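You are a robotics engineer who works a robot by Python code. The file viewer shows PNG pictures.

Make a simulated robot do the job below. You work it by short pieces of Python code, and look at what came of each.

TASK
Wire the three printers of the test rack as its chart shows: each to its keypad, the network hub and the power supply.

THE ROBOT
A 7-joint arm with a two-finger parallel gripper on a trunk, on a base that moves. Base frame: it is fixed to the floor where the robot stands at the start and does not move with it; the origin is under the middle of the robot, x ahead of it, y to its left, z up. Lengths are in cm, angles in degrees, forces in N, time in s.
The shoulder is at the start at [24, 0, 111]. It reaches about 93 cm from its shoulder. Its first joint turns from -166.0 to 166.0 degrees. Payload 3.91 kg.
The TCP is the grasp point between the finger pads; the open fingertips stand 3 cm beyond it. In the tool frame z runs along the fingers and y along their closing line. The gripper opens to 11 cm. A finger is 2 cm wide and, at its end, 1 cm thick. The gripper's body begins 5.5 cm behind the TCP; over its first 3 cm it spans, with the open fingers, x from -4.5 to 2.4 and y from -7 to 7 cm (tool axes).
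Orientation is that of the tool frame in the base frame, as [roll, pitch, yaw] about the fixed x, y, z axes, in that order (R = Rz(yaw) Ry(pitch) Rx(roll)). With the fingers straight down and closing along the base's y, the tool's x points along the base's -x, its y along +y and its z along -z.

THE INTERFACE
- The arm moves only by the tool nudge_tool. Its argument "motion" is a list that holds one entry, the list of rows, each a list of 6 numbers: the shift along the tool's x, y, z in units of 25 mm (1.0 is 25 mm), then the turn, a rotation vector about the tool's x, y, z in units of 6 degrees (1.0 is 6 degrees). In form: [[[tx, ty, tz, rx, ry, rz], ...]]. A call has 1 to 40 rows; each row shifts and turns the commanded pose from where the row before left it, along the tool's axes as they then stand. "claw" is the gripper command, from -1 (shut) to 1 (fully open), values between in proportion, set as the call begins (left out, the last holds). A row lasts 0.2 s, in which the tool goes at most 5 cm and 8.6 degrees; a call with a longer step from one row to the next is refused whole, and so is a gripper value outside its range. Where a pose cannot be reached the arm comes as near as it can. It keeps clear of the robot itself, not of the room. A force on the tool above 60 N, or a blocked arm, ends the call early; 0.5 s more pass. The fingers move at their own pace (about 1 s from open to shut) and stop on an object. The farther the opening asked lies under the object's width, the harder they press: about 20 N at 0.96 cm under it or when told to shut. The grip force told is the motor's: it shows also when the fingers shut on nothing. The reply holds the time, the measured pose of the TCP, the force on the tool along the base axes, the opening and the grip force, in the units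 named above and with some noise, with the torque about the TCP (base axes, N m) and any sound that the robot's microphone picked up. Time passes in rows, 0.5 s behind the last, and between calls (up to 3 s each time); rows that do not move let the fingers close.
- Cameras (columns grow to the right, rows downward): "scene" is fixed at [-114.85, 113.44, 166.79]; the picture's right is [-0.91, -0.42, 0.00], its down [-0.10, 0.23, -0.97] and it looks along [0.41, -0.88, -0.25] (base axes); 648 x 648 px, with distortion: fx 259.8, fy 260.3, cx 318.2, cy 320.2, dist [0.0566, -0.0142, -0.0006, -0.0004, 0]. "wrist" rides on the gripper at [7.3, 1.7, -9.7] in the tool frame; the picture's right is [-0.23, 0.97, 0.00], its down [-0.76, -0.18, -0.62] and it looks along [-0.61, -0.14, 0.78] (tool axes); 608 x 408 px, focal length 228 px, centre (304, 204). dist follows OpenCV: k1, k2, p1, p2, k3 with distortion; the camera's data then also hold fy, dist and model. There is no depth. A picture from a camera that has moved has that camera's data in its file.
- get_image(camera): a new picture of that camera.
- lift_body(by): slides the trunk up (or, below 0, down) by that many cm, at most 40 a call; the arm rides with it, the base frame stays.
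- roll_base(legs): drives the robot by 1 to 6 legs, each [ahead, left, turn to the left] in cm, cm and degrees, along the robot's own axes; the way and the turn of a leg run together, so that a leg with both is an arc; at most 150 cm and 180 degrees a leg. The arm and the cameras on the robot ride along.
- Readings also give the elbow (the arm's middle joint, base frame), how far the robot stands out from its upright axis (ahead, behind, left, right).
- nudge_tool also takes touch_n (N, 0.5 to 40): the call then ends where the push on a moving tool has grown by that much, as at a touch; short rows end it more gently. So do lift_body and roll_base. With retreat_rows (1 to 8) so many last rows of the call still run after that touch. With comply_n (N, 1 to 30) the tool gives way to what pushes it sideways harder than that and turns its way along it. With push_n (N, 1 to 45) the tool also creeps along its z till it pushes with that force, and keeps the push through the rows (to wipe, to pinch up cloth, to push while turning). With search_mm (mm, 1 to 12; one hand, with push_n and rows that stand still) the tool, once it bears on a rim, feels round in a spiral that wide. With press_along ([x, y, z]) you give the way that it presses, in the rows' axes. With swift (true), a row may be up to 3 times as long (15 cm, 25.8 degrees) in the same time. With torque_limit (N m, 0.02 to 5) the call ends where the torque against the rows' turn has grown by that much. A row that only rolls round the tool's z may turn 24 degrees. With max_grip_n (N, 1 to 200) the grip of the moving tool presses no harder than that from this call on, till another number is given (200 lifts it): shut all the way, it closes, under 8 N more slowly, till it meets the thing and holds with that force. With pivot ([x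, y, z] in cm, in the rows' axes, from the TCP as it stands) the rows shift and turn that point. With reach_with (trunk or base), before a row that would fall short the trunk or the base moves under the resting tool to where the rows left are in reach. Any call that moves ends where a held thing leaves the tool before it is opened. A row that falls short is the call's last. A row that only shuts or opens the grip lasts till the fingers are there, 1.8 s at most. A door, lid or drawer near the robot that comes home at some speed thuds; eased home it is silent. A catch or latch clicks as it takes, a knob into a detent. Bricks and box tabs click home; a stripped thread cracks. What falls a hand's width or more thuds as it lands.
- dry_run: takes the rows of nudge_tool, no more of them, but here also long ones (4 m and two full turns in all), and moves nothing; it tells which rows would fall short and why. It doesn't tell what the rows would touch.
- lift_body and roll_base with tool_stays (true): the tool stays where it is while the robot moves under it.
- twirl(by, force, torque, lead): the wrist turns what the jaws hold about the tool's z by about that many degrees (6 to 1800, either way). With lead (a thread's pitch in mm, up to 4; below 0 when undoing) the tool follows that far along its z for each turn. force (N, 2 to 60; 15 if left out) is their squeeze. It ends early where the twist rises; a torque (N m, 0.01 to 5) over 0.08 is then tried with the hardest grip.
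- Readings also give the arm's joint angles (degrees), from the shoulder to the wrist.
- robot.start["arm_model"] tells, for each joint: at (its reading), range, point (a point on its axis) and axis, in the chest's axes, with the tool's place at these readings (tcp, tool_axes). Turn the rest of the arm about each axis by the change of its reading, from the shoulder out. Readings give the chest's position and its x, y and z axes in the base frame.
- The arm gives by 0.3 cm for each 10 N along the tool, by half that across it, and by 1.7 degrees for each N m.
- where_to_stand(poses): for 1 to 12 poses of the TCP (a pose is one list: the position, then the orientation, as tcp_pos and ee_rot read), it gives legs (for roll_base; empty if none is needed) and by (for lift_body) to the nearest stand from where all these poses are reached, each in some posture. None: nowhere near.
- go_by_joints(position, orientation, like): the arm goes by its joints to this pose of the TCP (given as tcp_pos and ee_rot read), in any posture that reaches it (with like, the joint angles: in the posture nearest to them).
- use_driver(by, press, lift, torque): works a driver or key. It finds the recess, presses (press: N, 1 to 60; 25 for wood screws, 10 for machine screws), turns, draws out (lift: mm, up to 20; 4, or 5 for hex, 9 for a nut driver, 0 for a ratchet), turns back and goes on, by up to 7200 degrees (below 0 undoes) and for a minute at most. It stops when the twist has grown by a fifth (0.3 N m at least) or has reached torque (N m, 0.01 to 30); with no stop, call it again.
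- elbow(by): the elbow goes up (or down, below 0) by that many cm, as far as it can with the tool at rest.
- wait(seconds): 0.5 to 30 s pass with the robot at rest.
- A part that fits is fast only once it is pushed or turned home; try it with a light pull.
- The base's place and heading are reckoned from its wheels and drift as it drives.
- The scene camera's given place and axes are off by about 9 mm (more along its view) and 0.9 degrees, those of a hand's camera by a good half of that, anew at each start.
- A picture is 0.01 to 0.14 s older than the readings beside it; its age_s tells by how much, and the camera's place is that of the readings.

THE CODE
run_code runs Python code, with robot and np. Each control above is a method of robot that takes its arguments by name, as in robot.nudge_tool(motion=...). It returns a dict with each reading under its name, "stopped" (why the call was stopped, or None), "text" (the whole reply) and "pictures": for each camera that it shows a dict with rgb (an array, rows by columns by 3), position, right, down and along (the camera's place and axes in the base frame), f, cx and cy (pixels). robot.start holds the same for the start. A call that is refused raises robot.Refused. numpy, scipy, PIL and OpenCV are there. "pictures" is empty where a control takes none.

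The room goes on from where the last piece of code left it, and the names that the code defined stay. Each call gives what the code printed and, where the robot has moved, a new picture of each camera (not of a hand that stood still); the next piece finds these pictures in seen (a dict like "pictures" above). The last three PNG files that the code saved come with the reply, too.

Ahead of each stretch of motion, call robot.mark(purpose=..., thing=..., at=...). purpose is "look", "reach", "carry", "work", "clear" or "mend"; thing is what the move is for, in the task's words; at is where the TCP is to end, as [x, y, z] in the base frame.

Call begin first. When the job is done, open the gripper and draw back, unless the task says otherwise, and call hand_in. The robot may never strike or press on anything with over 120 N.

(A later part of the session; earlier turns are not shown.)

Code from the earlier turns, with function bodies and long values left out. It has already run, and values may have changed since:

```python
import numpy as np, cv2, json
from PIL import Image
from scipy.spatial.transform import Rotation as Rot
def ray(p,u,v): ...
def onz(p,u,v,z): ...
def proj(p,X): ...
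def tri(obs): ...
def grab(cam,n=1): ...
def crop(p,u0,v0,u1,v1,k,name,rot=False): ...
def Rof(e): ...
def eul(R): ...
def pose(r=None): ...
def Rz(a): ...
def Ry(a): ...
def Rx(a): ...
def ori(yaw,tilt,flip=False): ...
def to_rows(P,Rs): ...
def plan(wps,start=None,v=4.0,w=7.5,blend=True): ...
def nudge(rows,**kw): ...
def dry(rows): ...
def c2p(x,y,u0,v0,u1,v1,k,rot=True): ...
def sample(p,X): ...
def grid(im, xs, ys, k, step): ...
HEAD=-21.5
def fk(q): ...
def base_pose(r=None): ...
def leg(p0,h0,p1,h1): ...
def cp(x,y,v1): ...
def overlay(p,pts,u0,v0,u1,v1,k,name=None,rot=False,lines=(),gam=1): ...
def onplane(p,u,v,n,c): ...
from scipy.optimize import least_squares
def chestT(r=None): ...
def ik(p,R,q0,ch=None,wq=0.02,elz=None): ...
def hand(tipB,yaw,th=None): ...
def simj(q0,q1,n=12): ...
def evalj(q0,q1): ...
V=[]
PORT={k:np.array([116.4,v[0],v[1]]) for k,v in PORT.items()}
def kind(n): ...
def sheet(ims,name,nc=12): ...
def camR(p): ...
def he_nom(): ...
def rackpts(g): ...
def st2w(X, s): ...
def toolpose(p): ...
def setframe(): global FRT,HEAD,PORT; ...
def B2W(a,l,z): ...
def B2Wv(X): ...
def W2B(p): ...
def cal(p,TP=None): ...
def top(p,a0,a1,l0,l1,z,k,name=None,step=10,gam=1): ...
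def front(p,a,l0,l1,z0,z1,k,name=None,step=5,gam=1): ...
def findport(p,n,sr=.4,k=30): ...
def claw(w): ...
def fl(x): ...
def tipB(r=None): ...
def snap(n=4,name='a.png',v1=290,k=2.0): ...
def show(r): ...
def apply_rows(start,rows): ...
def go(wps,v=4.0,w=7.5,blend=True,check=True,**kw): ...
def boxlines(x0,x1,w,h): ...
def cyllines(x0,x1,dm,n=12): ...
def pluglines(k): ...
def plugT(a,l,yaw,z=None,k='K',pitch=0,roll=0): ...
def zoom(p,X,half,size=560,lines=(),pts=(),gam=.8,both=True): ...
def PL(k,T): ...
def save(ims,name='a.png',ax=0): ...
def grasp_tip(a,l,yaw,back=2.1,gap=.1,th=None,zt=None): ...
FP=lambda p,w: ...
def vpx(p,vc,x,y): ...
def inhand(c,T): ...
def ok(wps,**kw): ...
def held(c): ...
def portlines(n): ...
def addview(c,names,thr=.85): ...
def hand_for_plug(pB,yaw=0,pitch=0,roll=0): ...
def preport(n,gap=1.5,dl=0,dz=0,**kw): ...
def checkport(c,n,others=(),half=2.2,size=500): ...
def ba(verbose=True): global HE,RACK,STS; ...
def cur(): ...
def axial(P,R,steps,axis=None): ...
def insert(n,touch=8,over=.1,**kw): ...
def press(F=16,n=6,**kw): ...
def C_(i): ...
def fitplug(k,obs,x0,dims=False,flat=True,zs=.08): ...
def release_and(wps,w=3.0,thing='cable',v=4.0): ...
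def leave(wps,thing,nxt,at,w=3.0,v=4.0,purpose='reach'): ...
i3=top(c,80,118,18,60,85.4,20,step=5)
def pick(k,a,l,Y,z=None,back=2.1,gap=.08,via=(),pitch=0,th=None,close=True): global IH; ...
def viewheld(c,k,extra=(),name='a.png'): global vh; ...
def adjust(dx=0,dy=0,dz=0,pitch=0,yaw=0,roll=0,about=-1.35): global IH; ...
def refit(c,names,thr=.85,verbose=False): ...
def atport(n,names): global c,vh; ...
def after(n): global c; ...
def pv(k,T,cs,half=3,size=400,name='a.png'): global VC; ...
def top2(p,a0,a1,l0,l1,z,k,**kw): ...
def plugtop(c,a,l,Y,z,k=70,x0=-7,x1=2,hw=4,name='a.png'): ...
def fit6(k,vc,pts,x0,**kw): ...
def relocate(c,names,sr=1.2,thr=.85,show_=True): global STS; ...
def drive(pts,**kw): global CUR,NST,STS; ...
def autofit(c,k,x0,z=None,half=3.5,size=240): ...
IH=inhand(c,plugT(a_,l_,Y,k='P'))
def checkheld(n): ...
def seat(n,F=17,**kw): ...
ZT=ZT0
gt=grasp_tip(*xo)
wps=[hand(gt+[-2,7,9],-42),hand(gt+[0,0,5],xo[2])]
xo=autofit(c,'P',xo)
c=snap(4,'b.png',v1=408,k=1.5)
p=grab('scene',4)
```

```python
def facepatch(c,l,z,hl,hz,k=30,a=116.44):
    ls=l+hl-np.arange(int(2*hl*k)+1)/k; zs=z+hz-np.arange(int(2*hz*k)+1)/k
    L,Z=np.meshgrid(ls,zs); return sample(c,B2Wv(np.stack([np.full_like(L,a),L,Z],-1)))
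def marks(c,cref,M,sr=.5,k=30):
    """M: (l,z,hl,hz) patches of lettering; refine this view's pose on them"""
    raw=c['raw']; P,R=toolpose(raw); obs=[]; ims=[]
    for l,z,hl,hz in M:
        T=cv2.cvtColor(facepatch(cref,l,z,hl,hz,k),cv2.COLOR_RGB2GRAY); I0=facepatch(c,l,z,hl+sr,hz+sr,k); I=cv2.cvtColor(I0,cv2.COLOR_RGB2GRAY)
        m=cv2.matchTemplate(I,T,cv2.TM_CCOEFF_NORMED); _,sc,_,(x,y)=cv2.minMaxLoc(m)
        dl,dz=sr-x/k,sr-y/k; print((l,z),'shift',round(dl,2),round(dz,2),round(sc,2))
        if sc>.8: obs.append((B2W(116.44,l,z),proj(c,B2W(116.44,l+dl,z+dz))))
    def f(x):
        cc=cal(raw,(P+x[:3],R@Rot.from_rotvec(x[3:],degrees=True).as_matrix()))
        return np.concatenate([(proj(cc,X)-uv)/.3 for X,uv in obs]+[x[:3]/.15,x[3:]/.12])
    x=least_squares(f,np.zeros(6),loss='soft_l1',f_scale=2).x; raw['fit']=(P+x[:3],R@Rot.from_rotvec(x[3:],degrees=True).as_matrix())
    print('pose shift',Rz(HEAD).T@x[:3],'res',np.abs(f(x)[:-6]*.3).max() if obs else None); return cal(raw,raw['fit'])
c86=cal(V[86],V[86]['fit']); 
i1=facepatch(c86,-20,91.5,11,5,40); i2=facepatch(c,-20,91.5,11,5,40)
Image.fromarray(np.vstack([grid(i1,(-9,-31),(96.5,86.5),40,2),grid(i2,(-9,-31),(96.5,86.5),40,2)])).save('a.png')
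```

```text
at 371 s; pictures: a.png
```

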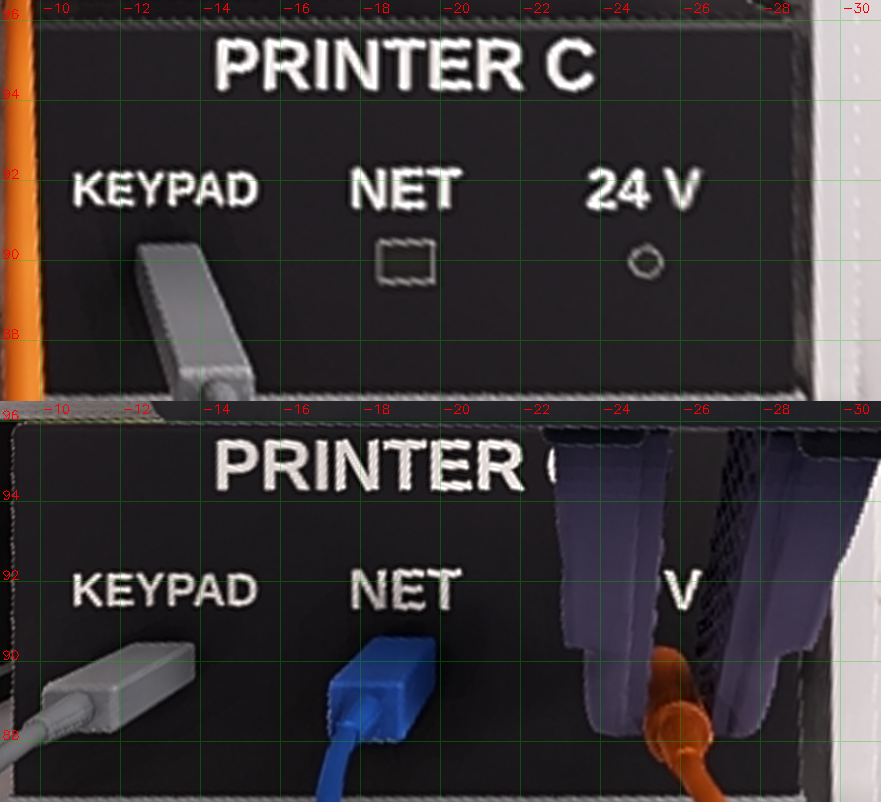

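```python
adjust(0,-.01,.06)
MC=[(-13.1,91.8,2.4,.6),(-19.1,91.8,1.6,.65),(-17.5,94.8,3.2,.7),(-26.1,91.8,.45,.6)]
c=marks(c,c86,MC)
robot.mark(purpose='work',thing='power cable of printer C',at=fl(hand_for_plug(PORT['CP'])[0]))
r=go([preport('CP',.55,dz=.05)],v=.4,blend=False)
c=snap(4,None); c=marks(c,c86,MC); checkheld('CP')
```

```text
(-13.1, 91.8) shift 0.0 0.0 0.96
(-19.1, 91.8) shift 0.0 0.0 0.95
(-17.5, 94.8) shift 0.0 0.0 0.97
(-26.1, 91.8) shift 0.0 0.0 0.94
pose shift [0. 0. 0.] res 0.0
t 371.6 tip [113.61 -25.07  90.2 ] yaw -0.0 tilt 38.2 roll -0.1 Fb [-0.24 -0.2   0.3 ] T [-0.04, 0.01, 0.0] w 1.04 gf 20.4
   q [-57.3, 92.1, 94.9, 88.5, -69.4, -53.3, -39.1] elbow [ 66.43  -9.87 111.5 ]
view 100
(-13.1, 91.8) shift -0.03 0.07 0.95
(-19.1, 91.8) shift -0.03 0.07 0.93
(-17.5, 94.8) shift -0.03 0.07 0.71
(-26.1, 91.8) shift 0.0 0.1 0.75
pose shift [-0.01  0.03 -0.06] res 0.017939588560579978
plug tip - port [-0.65  0.14 -0.11] axis [57.3  -0.03 -0.08]
at 372 s; pictures: scene, wrist, a.png
```

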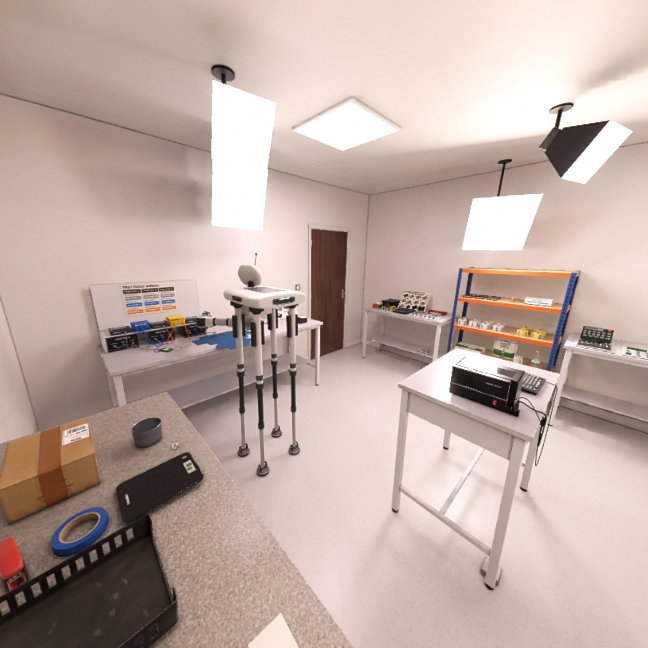

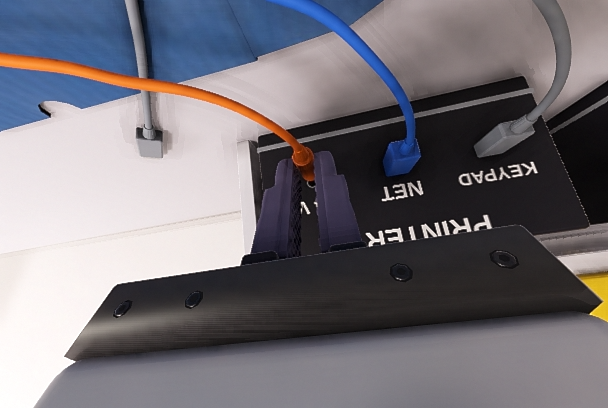

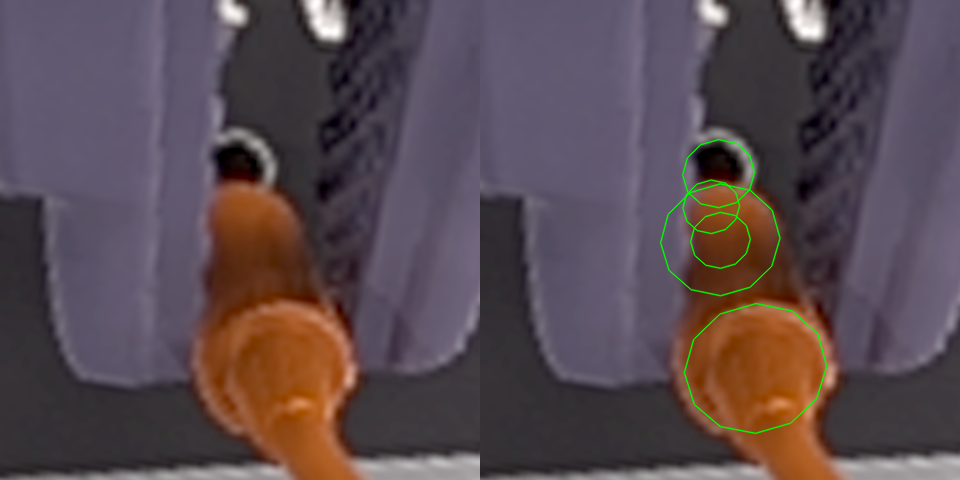

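```python
s=seat('CP',dl=.02,dz=.03); print(s); after('CP')
```

```text
t 373.9 tip [114.46 -25.09  90.14] yaw -0.0 tilt 38.3 roll -0.2 Fb [ 1.93 -1.06 -0.3 ] T [-0.03, -0.06, -0.03] w 1.05 gf 20.2
   q [-56.0, 92.2, 95.2, 86.4, -70.0, -52.6, -38.3] elbow [ 66.84 -10.38 111.78]
    stopped in row 8: the force on the tool changed by as much as was asked; the commanded pose now lies on the row's line, as far along as the tool got
body front - port [-0.68  0.08 -0.05]
NOT ENTERED
False
view 101
at 374 s; pictures: scene, wrist, a.png
```

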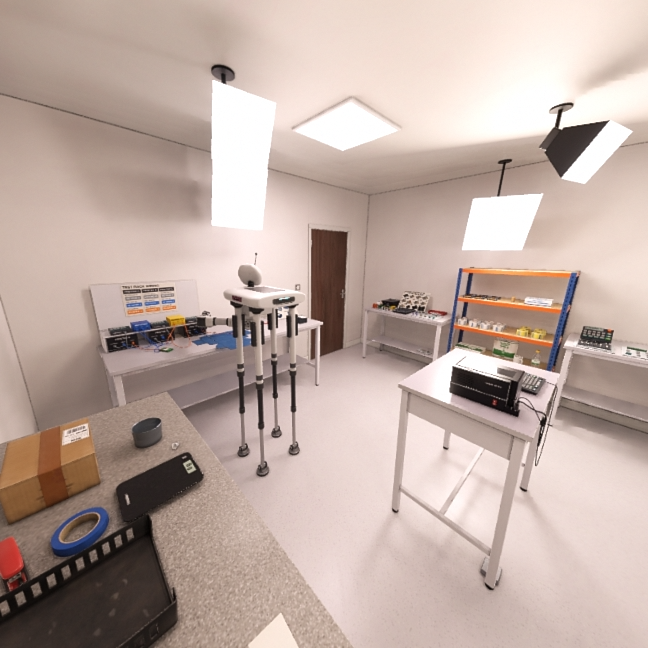

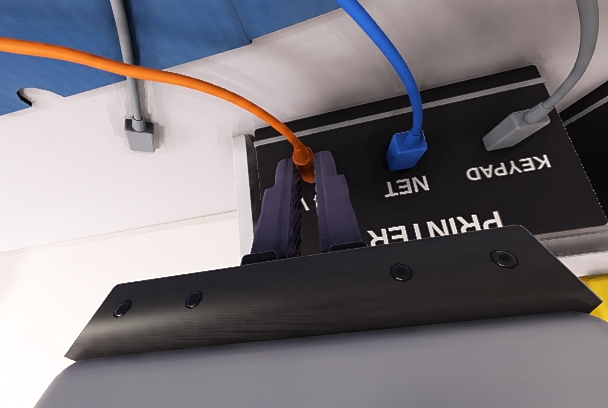

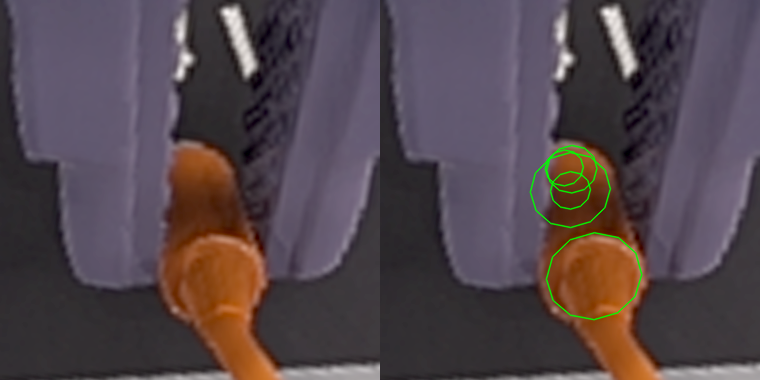

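```python
c=snap(8,None); c=marks(c,c86,MC[:2]); checkheld('CP')
```

```text
view 102
(-13.1, 91.8) shift 0.03 0.0 0.95
(-19.1, 91.8) shift 0.03 0.0 0.93
pose shift [ 0.   -0.03 -0.  ] res 0.0120570247595424
plug tip - port [ 0.24  0.05 -0.06] axis [57.3  -0.06  0.05]
at 374 s; pictures: a.png
```

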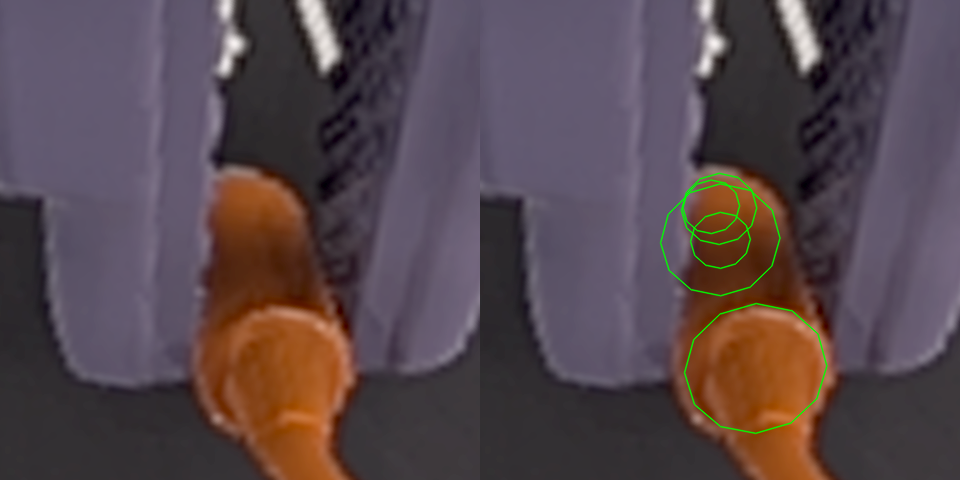

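```python
r=press(16,7); P,R=pose(); print('body front - port',W2B(P+R@IH[0])-PORT['CP'])
c=snap(6,None); c=marks(c,c86,MC[:2]); checkheld('CP')
```

```text
t 375.5 tip [114.99 -25.12  90.15] yaw -0.0 tilt 37.6 roll -0.2 Fb [-11.14  -0.7    1.4 ] T [0.11, 0.27, 0.0] w 1.05 gf 19.5
   q [-54.5, 92.0, 94.8, 84.0, -71.3, -53.3, -36.6] elbow [ 67.82 -11.   111.22]
    mean force: [-7.68, 2.1, 0.6]
    heard: snap
body front - port [-0.15  0.04 -0.04]
view 103
(-13.1, 91.8) shift 0.07 0.07 0.95
(-19.1, 91.8) shift 0.03 0.07 0.92
pose shift [ 0.07 -0.01 -0.08] res 0.04092779313464235
plug tip - port [ 0.9   0.06 -0.07] axis [57.3  -0.04 -0.65]
at 376 s; pictures: scene, wrist, a.png
```

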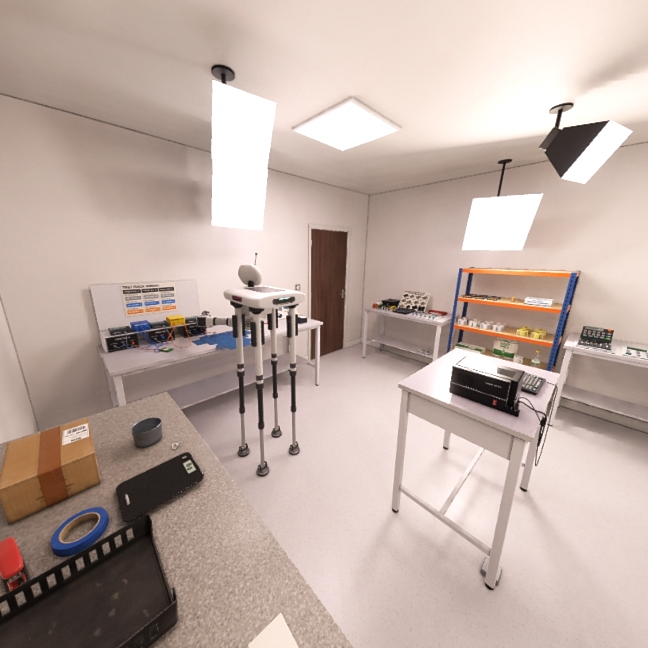

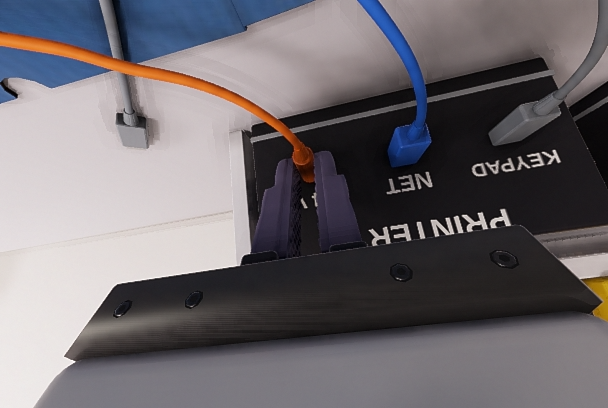

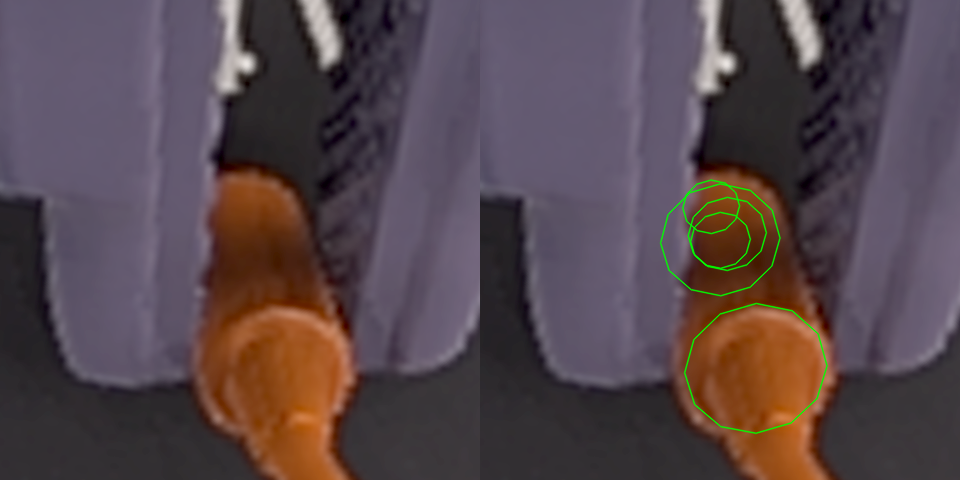

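```python
wps=[hand([106,-29,98],-12),hand([103,-52,100],-55,35)]
r=leave(wps,'power cable of printer C','power cable of printer C',hand([106,-72,86],-60)[0],w=2.7)
c=snap(4,'b.png',v1=408,k=1.5)
top(c,80,130,-105,-35,ZT+.4,12,'a.png',step=5)
```

```text
t 379.7 tip [103.14 -51.98  99.81] yaw -55.1 tilt 35.4 roll 0.9 Fb [-0.48  0.67  0.  ] T [0.01, 0.03, 0.02] w 2.65 gf 0.1
   q [-46.9, 95.8, 82.9, 100.1, -97.2, -60.5, 1.9] elbow [ 71.07 -14.2  114.63]
view 104
at 380 s; pictures: scene, wrist, b.png, a.png
```

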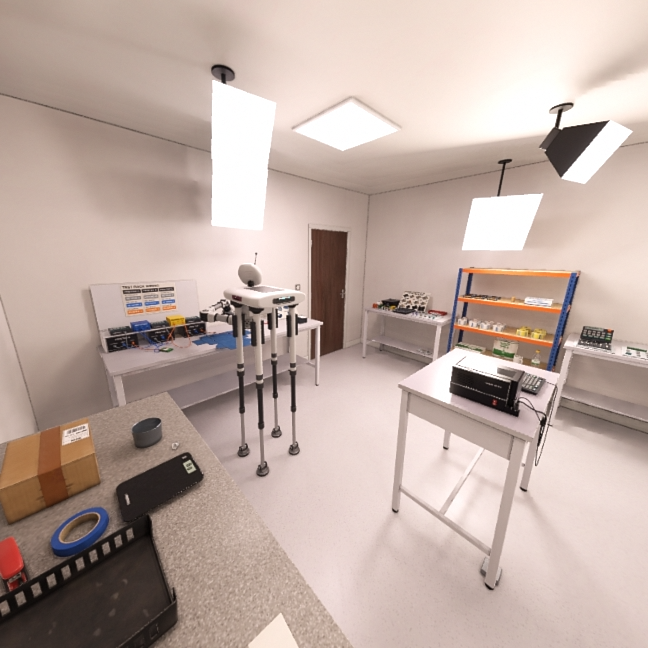

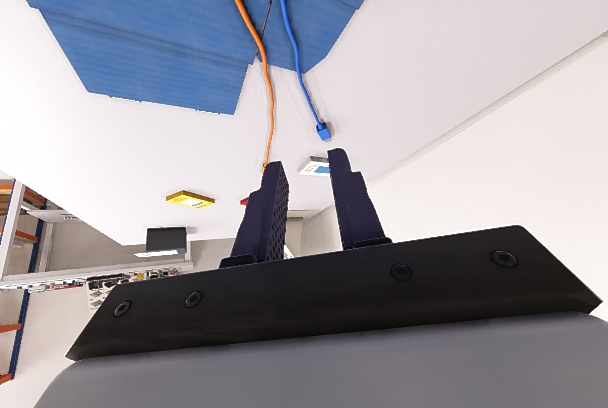

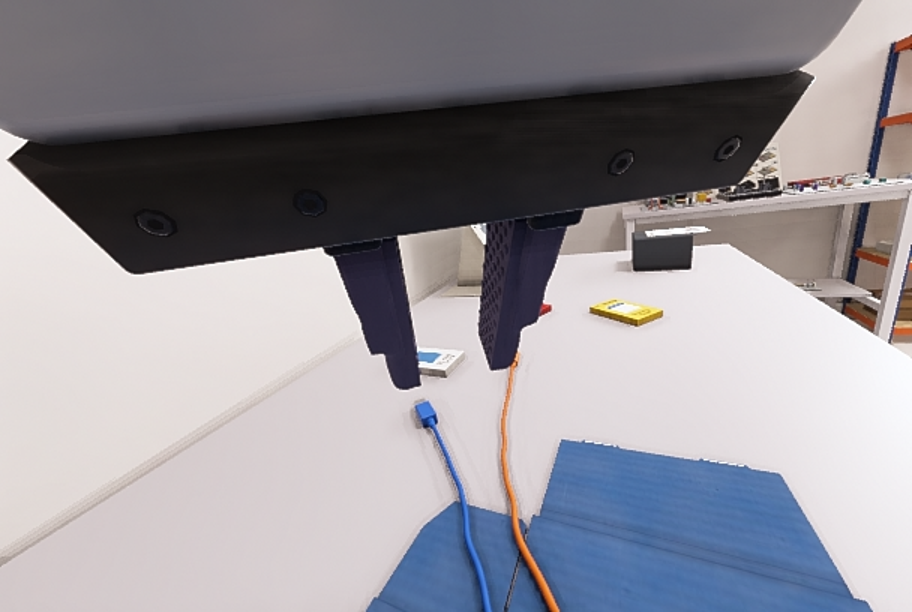

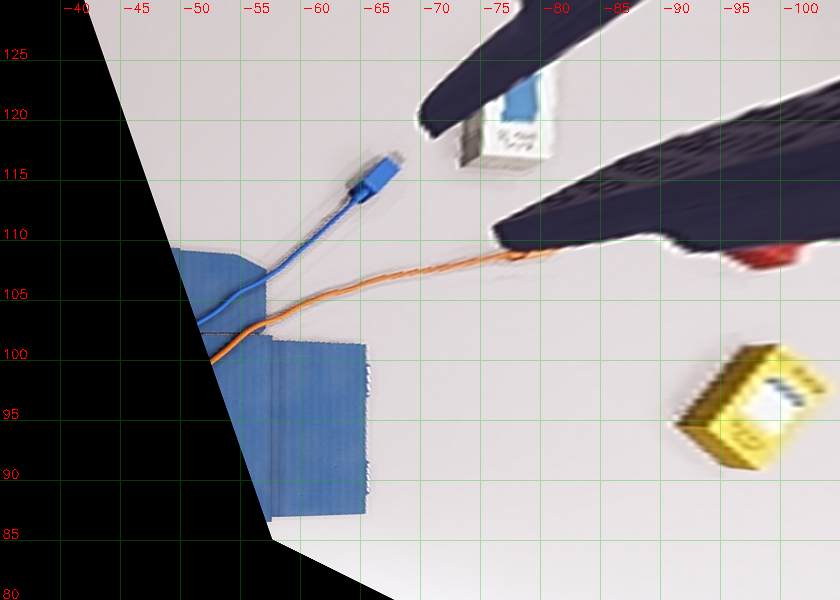

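```python
gt=grasp_tip(109.4,-80.3,-78)
robot.mark(purpose='reach',thing='power cable of printer C',at=fl(hand(gt,-78)[0]))
wps=[hand(gt+[-1.5,8,8.5],-72),hand(gt+[0,0,5],-78)]
print(ok(wps+[hand(gt,-78)]))
r=go(wps)
c=snap(4,'b.png',v1=408,k=1.5)
xo=autofit(c,'P',[109.4,-80.3,-78])
pv('P',plugT(*xo,k='P'),[c],name='a.png',size=450)
```

```text
(True, 'every row is in reach')
t 381.9 tip [109.51 -78.82  90.65] yaw -77.4 tilt 37.9 roll -0.3 Fb [0.46 0.19 0.4 ] T [0.0, 0.01, -0.04] w 2.65 gf 0.0
   q [-2.1, 81.6, 80.0, 52.1, -97.6, -60.2, 34.0] elbow [ 80.18 -40.33 108.57]
view 105
auto [109.44 -80.52 -80.62] miss 0.015799015799015798
at 382 s; pictures: scene, wrist, b.png, a.png
```

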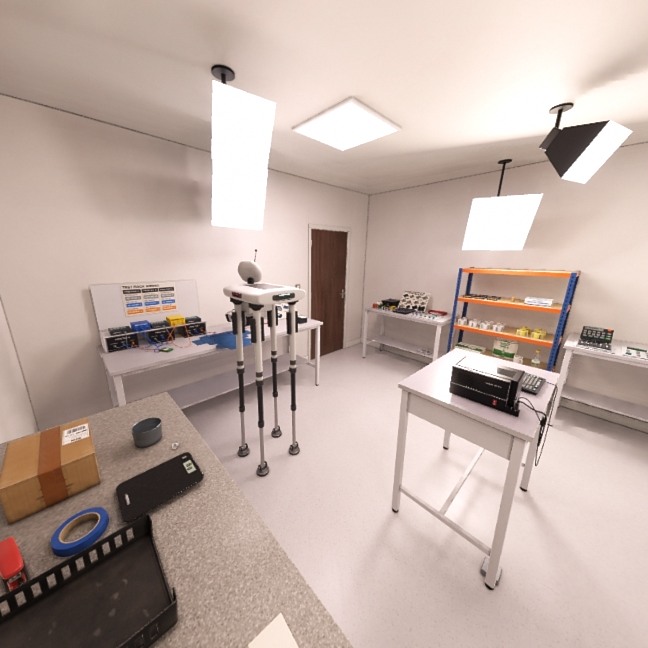

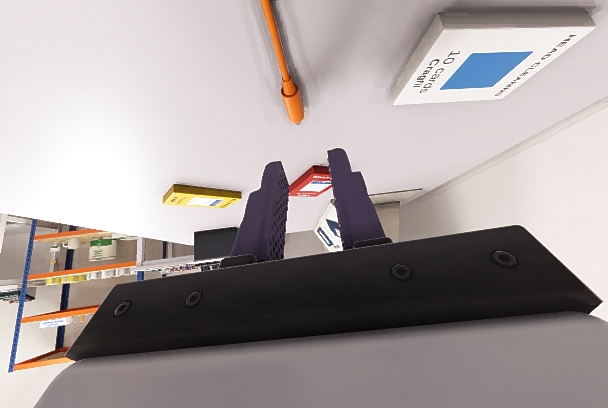

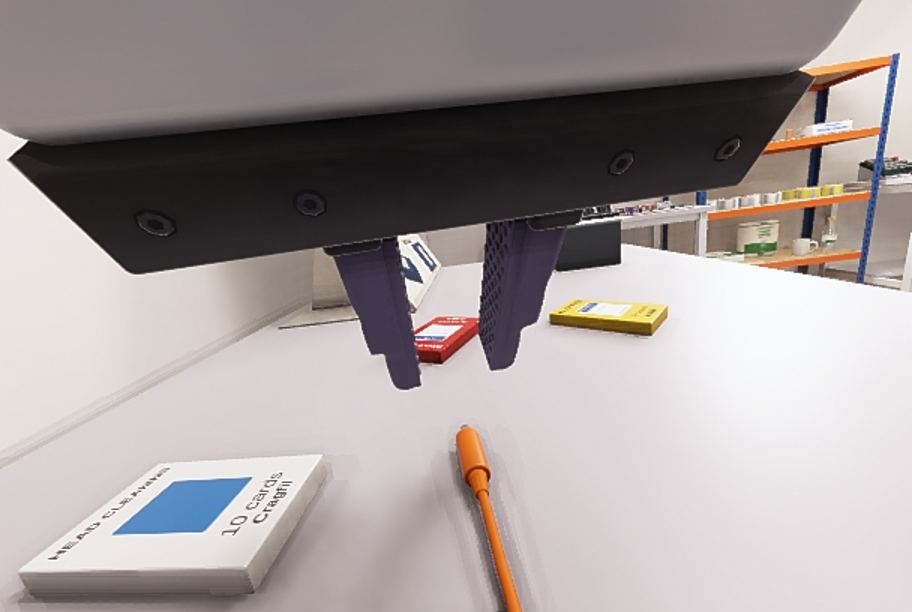

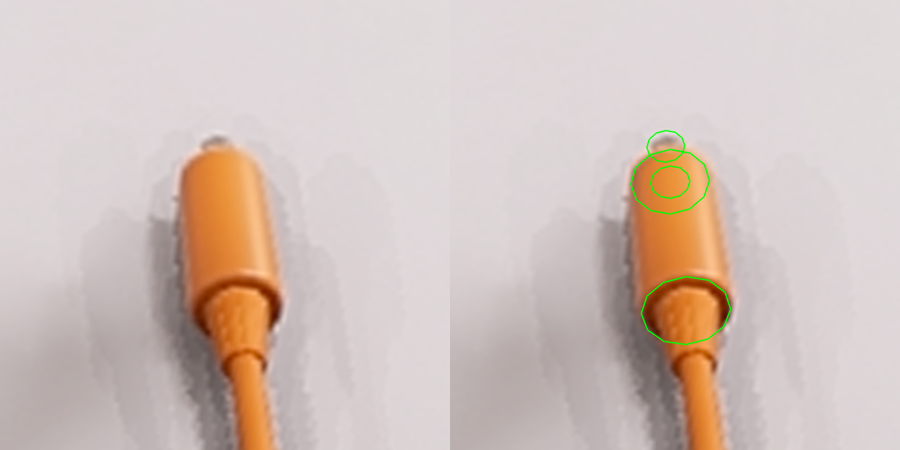

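```python
r=pick('P',*xo,gap=.03)
```

```text
t 384.5 tip [109.42 -79.38  85.76] yaw -81.1 tilt 38.0 roll 0.0 Fb [-0.69 -0.17 -1.  ] T [0.03, 0.02, 0.02] w 2.65 gf 0.0
   q [0.3, 77.2, 78.5, 47.0, -97.4, -59.3, 42.4] elbow [ 79.41 -41.83 105.6 ]
t 385.3 tip [109.37 -79.37  85.76] yaw -81.0 tilt 38.0 roll 0.0 Fb [-0.04 -0.98  0.5 ] T [0.04, 0.02, -0.01] w 1.09 gf 20.2
   q [0.2, 77.1, 78.6, 47.2, -97.3, -59.3, 42.3] elbow [ 79.62 -41.64 105.74]
    mean force: [0.12, -0.02, -0.05]
view 106
IH [-0.84  0.    3.85]
at 385 s; pictures: scene, wrist, a.png
```

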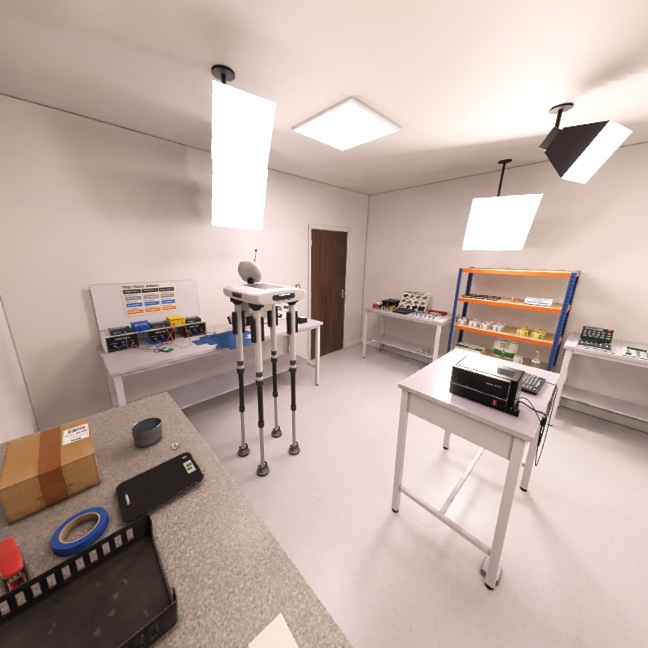

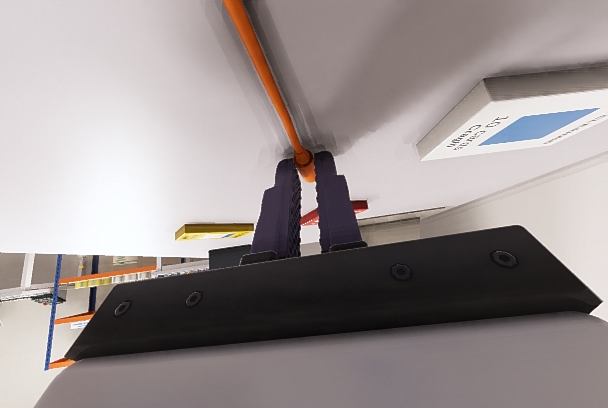

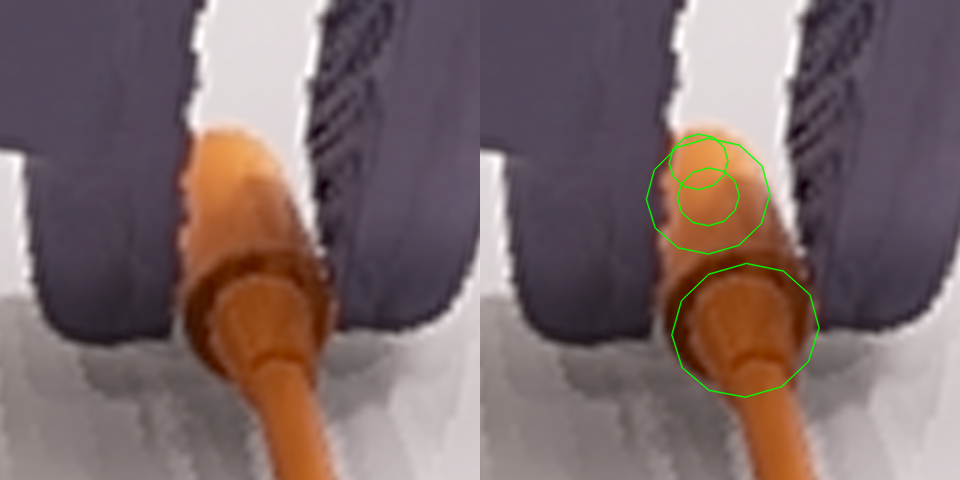

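```python
adjust(.17,.04,.02)
robot.mark(purpose='carry',thing='power cable of printer C',at=fl(hand_for_plug(PORT['P2'])[0]))
r=go([hand([108.3,-76,92],-79),hand([102,-58,106],-58),hand([100,-32,109],-25),hand([104,-9,106],-4),preport('P2',4.5,dz=1),preport('P2',3.0),preport('P2',1.5)],v=4.0)
c=snap(4,'b.png',v1=408,k=1.5)
c=refit(c,['KC']); checkheld('P2')
i1=facepatch(c86,-8,100,11,5,40); i2=facepatch(c,-8,100,11,5,40)
Image.fromarray(np.vstack([grid(i1,(3,-19),(105,95),40,2),grid(i2,(3,-19),(105,95),40,2)])).save('c.png')
```

```text
t 391.0 tip [112.3   -5.03 100.69] yaw 0.3 tilt 38.3 roll 0.2 Fb [-0.61 -0.89  0.5 ] T [0.01, 0.01, 0.0] w 1.09 gf 20.5
   q [-64.7, 89.1, 76.7, 68.5, -82.2, -63.8, -2.9] elbow [ 62.38  -6.68 111.93]
view 107
KC [-0.03  0.1 ] 0.87; 
pose shift [ 0.    0.03 -0.08] res 0.06675109561697923
plug tip - port [-1.84  0.13  0.01] axis [57.3   0.19  0.24]
at 391 s; pictures: scene, wrist, b.png, a.png, c.png
```

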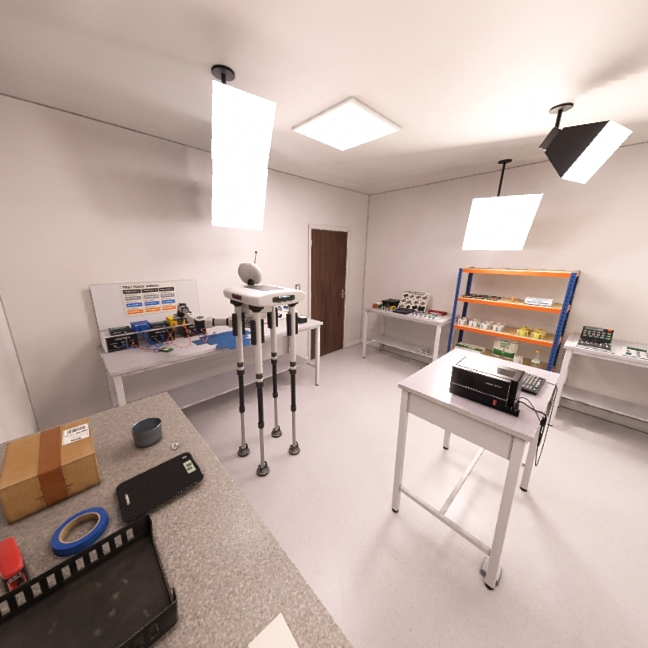

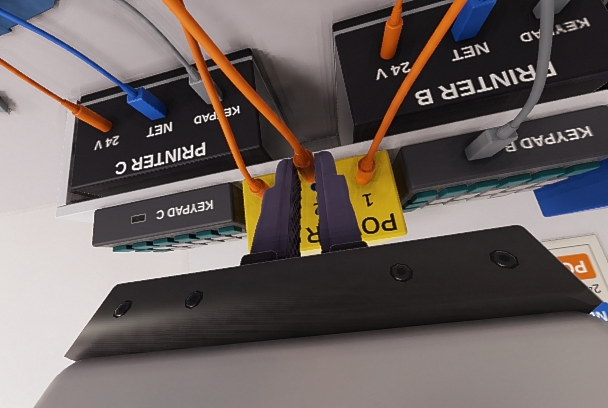

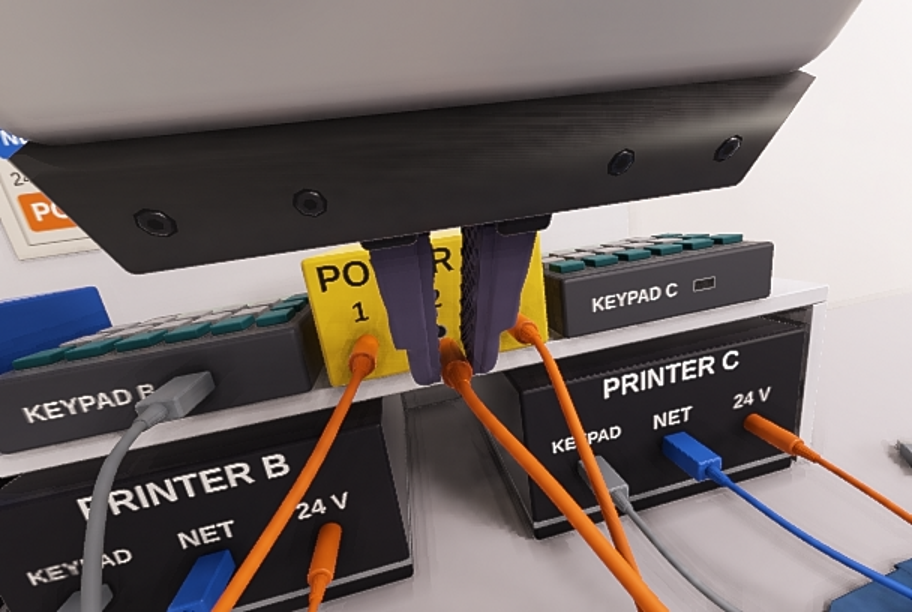

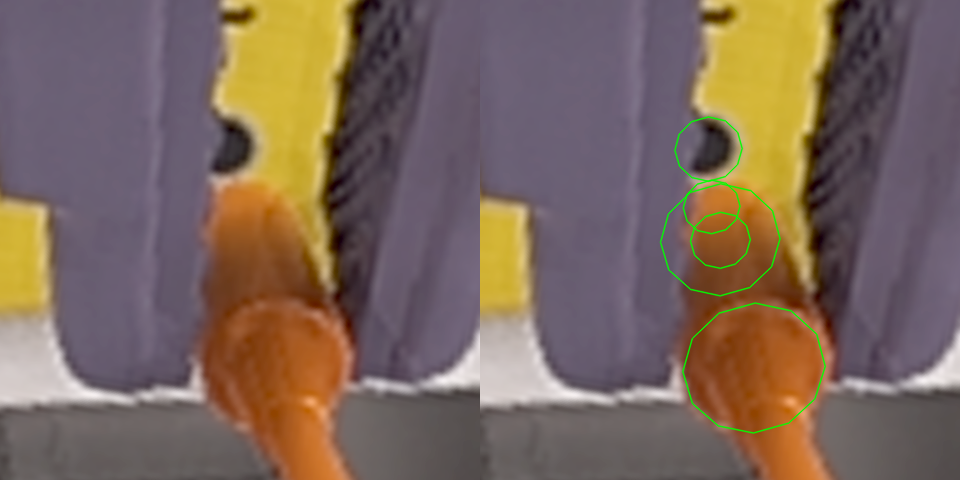

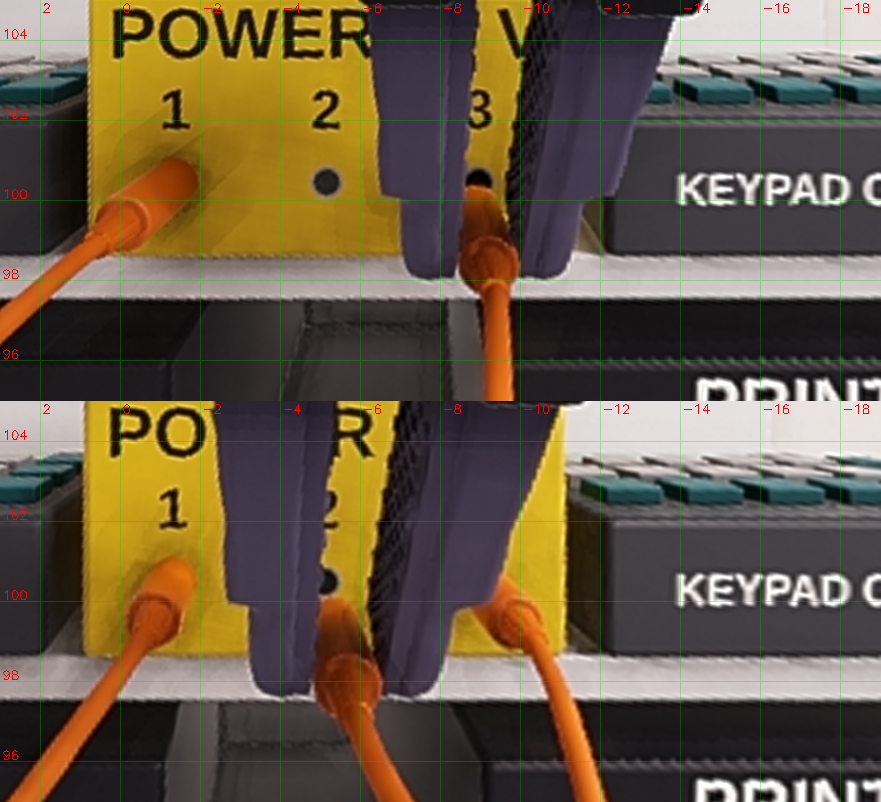

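```python
adjust(0,-.02,.03)
MP=[(-1.4,102.25,.55,.7),(-.9,104.1,1.2,.7),(-16.5,100.3,2.6,.55)]
c=marks(c,c86,MP)
robot.mark(purpose='work',thing='power cable of printer C',at=fl(hand_for_plug(PORT['P2'])[0]))
r=go([preport('P2',.55,dz=.04)],v=.45,blend=False)
c=snap(4,None); c=marks(c,c86,MP); checkheld('P2')
```

```text
(-1.4, 102.25) shift 0.07 0.03 0.96
(-0.9, 104.1) shift 0.07 0.07 0.98
(-16.5, 100.3) shift 0.0 0.0 0.96
pose shift [ 0.08 -0.03 -0.14] res 0.2163559032749447
t 391.9 tip [113.49  -5.19 100.75] yaw -0.0 tilt 37.9 roll -0.4 Fb [ 0.26 -0.65 -0.9 ] T [-0.01, -0.01, -0.01] w 1.09 gf 19.9
   q [-62.1, 89.2, 76.2, 64.5, -82.7, -64.2, -1.3] elbow [ 63.57  -7.97 112.38]
view 108
(-1.4, 102.25) shift 0.07 0.07 0.94
(-0.9, 104.1) shift 0.07 0.07 0.98
(-16.5, 100.3) shift -0.03 0.1 0.97
pose shift [ 0.09 -0.05 -0.1 ] res 0.20365785673013193
plug tip - port [-0.58 -0.1   0.02] axis [57.3   0.01 -0.07]
at 392 s; pictures: scene, wrist, a.png
```

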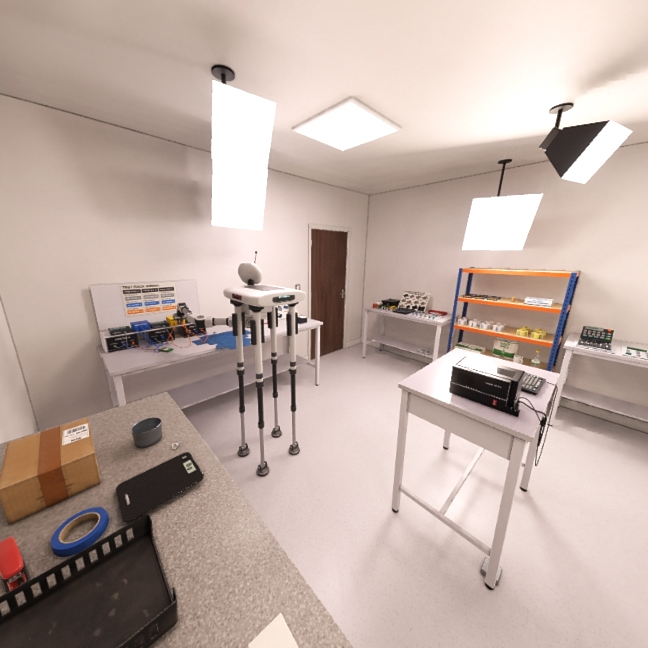

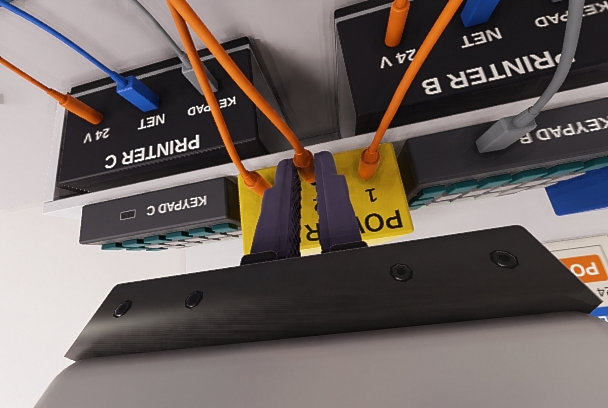

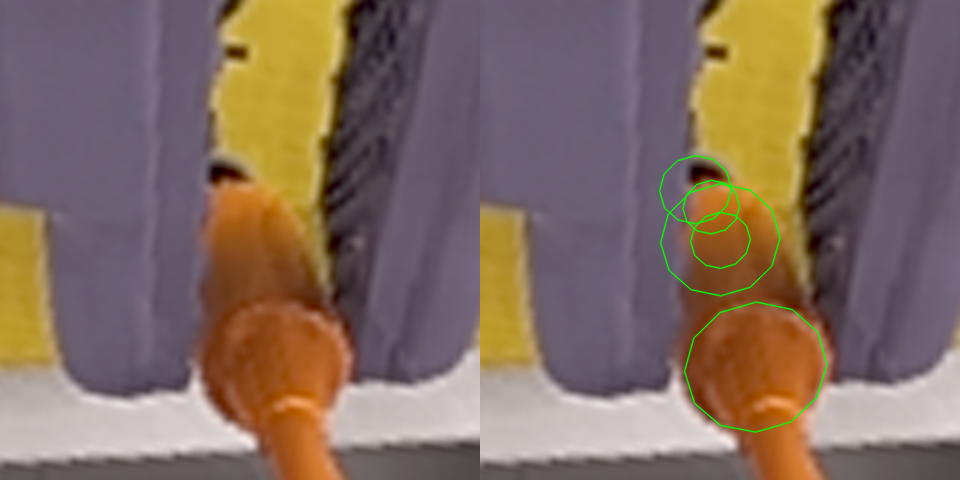

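```python
s=seat('P2',dl=-.04,dz=.02); print(s); after('P2')
```

```text
t 394.4 tip [114.7   -5.13 100.7 ] yaw 0.2 tilt 37.7 roll 0.1 Fb [-0.28  0.43  0.3 ] T [0.04, -0.04, 0.03] w 1.08 gf 19.9
   q [-59.9, 89.5, 75.8, 61.2, -82.5, -64.4, 0.0] elbow [ 64.99  -8.62 112.26]
    stopped in row 10: the force on the tool changed by as much as was asked; the commanded pose now lies on the row's line, as far along as the tool got
body front - port [-0.39  0.06  0.12]
t 396.1 tip [114.99  -5.13 100.72] yaw 0.2 tilt 37.2 roll 0.0 Fb [-16.84  -1.8   -2.1 ] T [0.14, 0.38, -0.02] w 1.08 gf 19.9
   q [-58.4, 89.5, 75.6, 58.8, -82.6, -64.9, 0.9] elbow [ 65.42  -9.19 112.32]
    mean force: [-9.95, 3.84, -0.63]
    heard: snap
body front - port [-0.09  0.05  0.14]
True
view 109
at 396 s; pictures: scene, wrist, a.png
```

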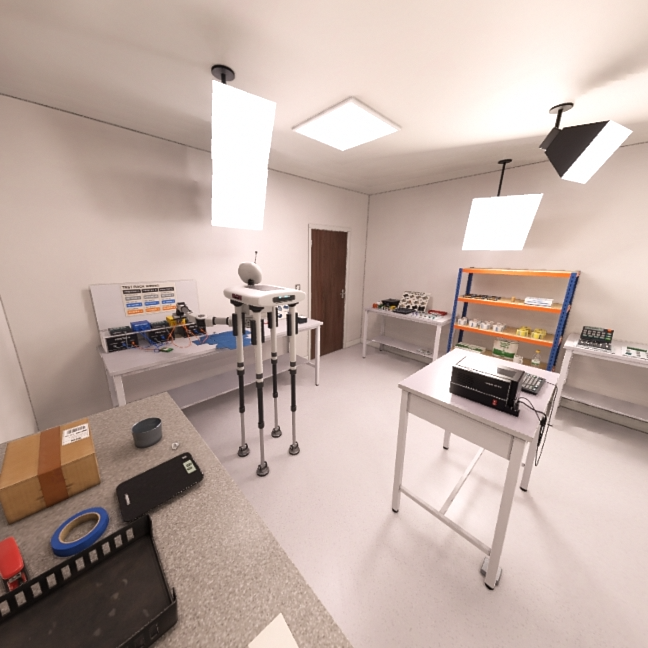

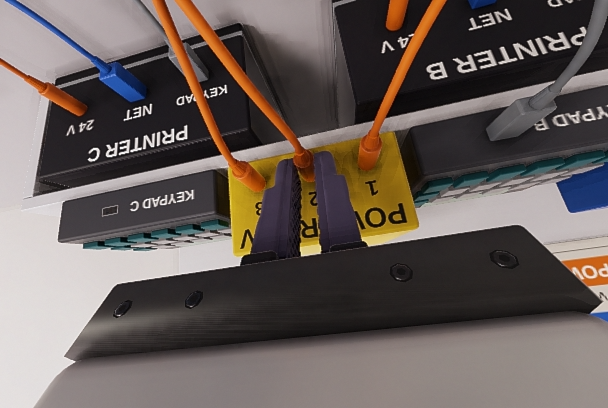

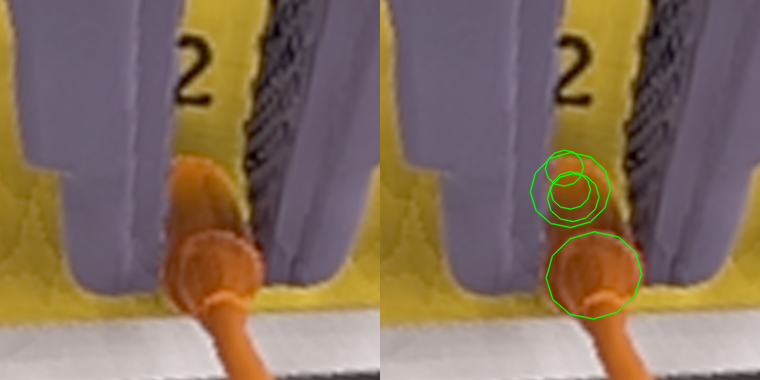

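```python
c103=cal(V[103],V[103]['fit']); c107=cal(V[107],V[107]['fit'])
pv('K',plugT(115.6,-35.5,-25,k='K'),[c103,c107],name='a.png',size=400)
i1=top(c103,105,122,-45,-25,ZT+.85,24,None,step=2); i2=top(c107,105,122,-45,-25,ZT+.85,24,None,step=2)
Image.fromarray(np.hstack([i1,i2])).save('b.png')
```

```text
at 396 s; pictures: a.png, b.png
```

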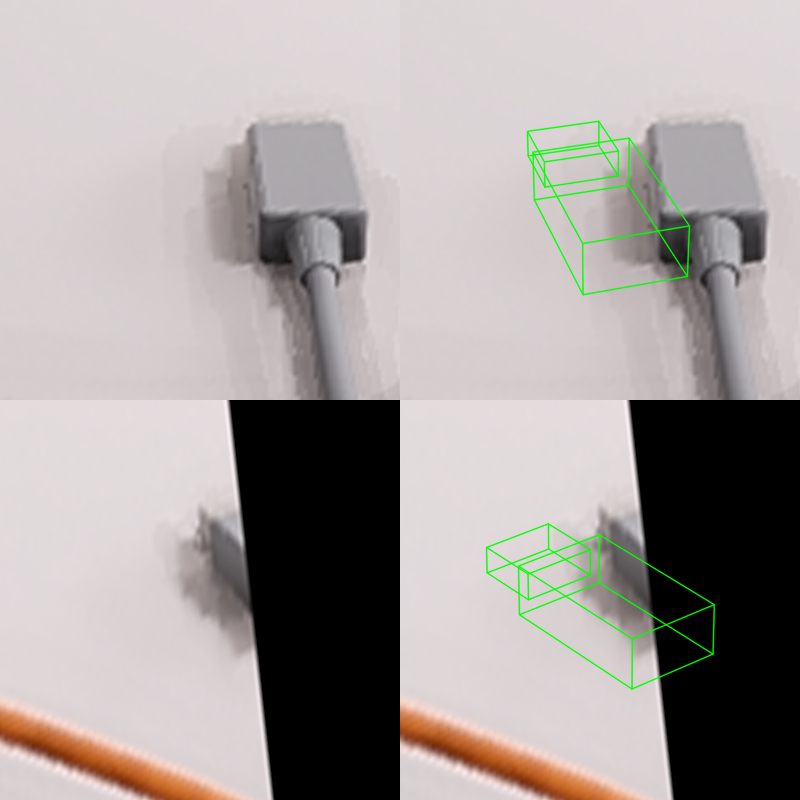

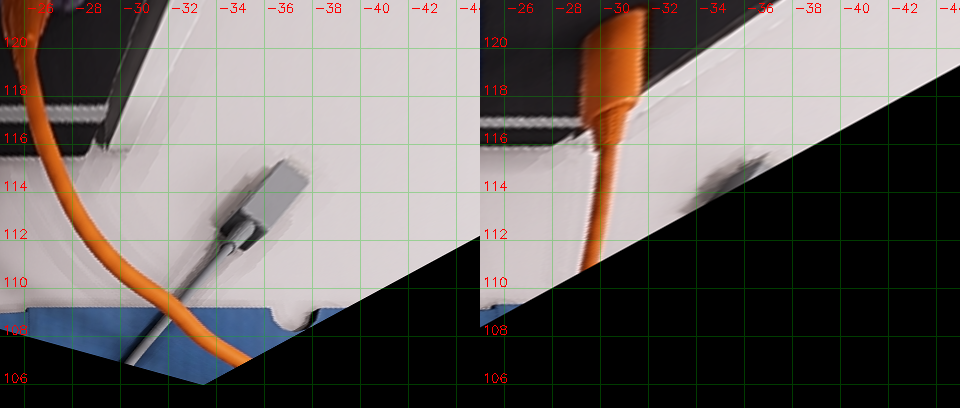

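```python
x=fit6('K',VC[0],[(251,124),(342,123),(260,211),(366,210),(261,262),(365,260)],[115,-37.3,-44],zs=.03)
xg=x[:3]
cc=cal(V[105]); P,R=toolpose(V[105])
o=R.T@(np.array(cc['position'])-P)
def tray(uv): 
    d=ray(cc,uv); d=d[1] if isinstance(d,tuple) else d
    return R.T@d
for nm,uv in dict(plate_front_L=(520,226),plate_front_R=(87,310),plate_back_L=(603,308),plate_back_R=(66,357),grey_L=(607,320),grey_R=(38,407),grey_R2=(75,363)).items():
    d=tray(np.array(uv,float))
    print(nm,[ (z,np.round(o+d*(z-o[2])/d[2],1)[:2].tolist()) for z in (-5.5,-7,-8.5)],'x=2.4:',np.round(o+d*(2.4-o[0])/d[0],1))
i1=facepatch(c103,-29,92,4,8,40); i2=facepatch(c86,-29,92,4,8,40);i3=facepatch(c107,-29,92,4,8,40)
Image.fromarray(np.hstack([grid(i,(-25,-33),(100,84),40,2) for i in (i1,i2,i3)])).save('c.png')
```

```text
fit [114.93 -37.36 -40.18  -0.01   0.02  -0.01   2.7    1.55   0.85] rms 0.5302696534499592
Traceback (most recent call last):
  File "code154", line 9, in <module>
    d=tray(np.array(uv,float))
  File "code154", line 6, in tray
    d=ray(cc,uv); d=d[1] if isinstance(d,tuple) else d
TypeError: ray() missing 1 required positional argument: 'v'
at 396 s; pictures: none, as the robot has not moved
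```

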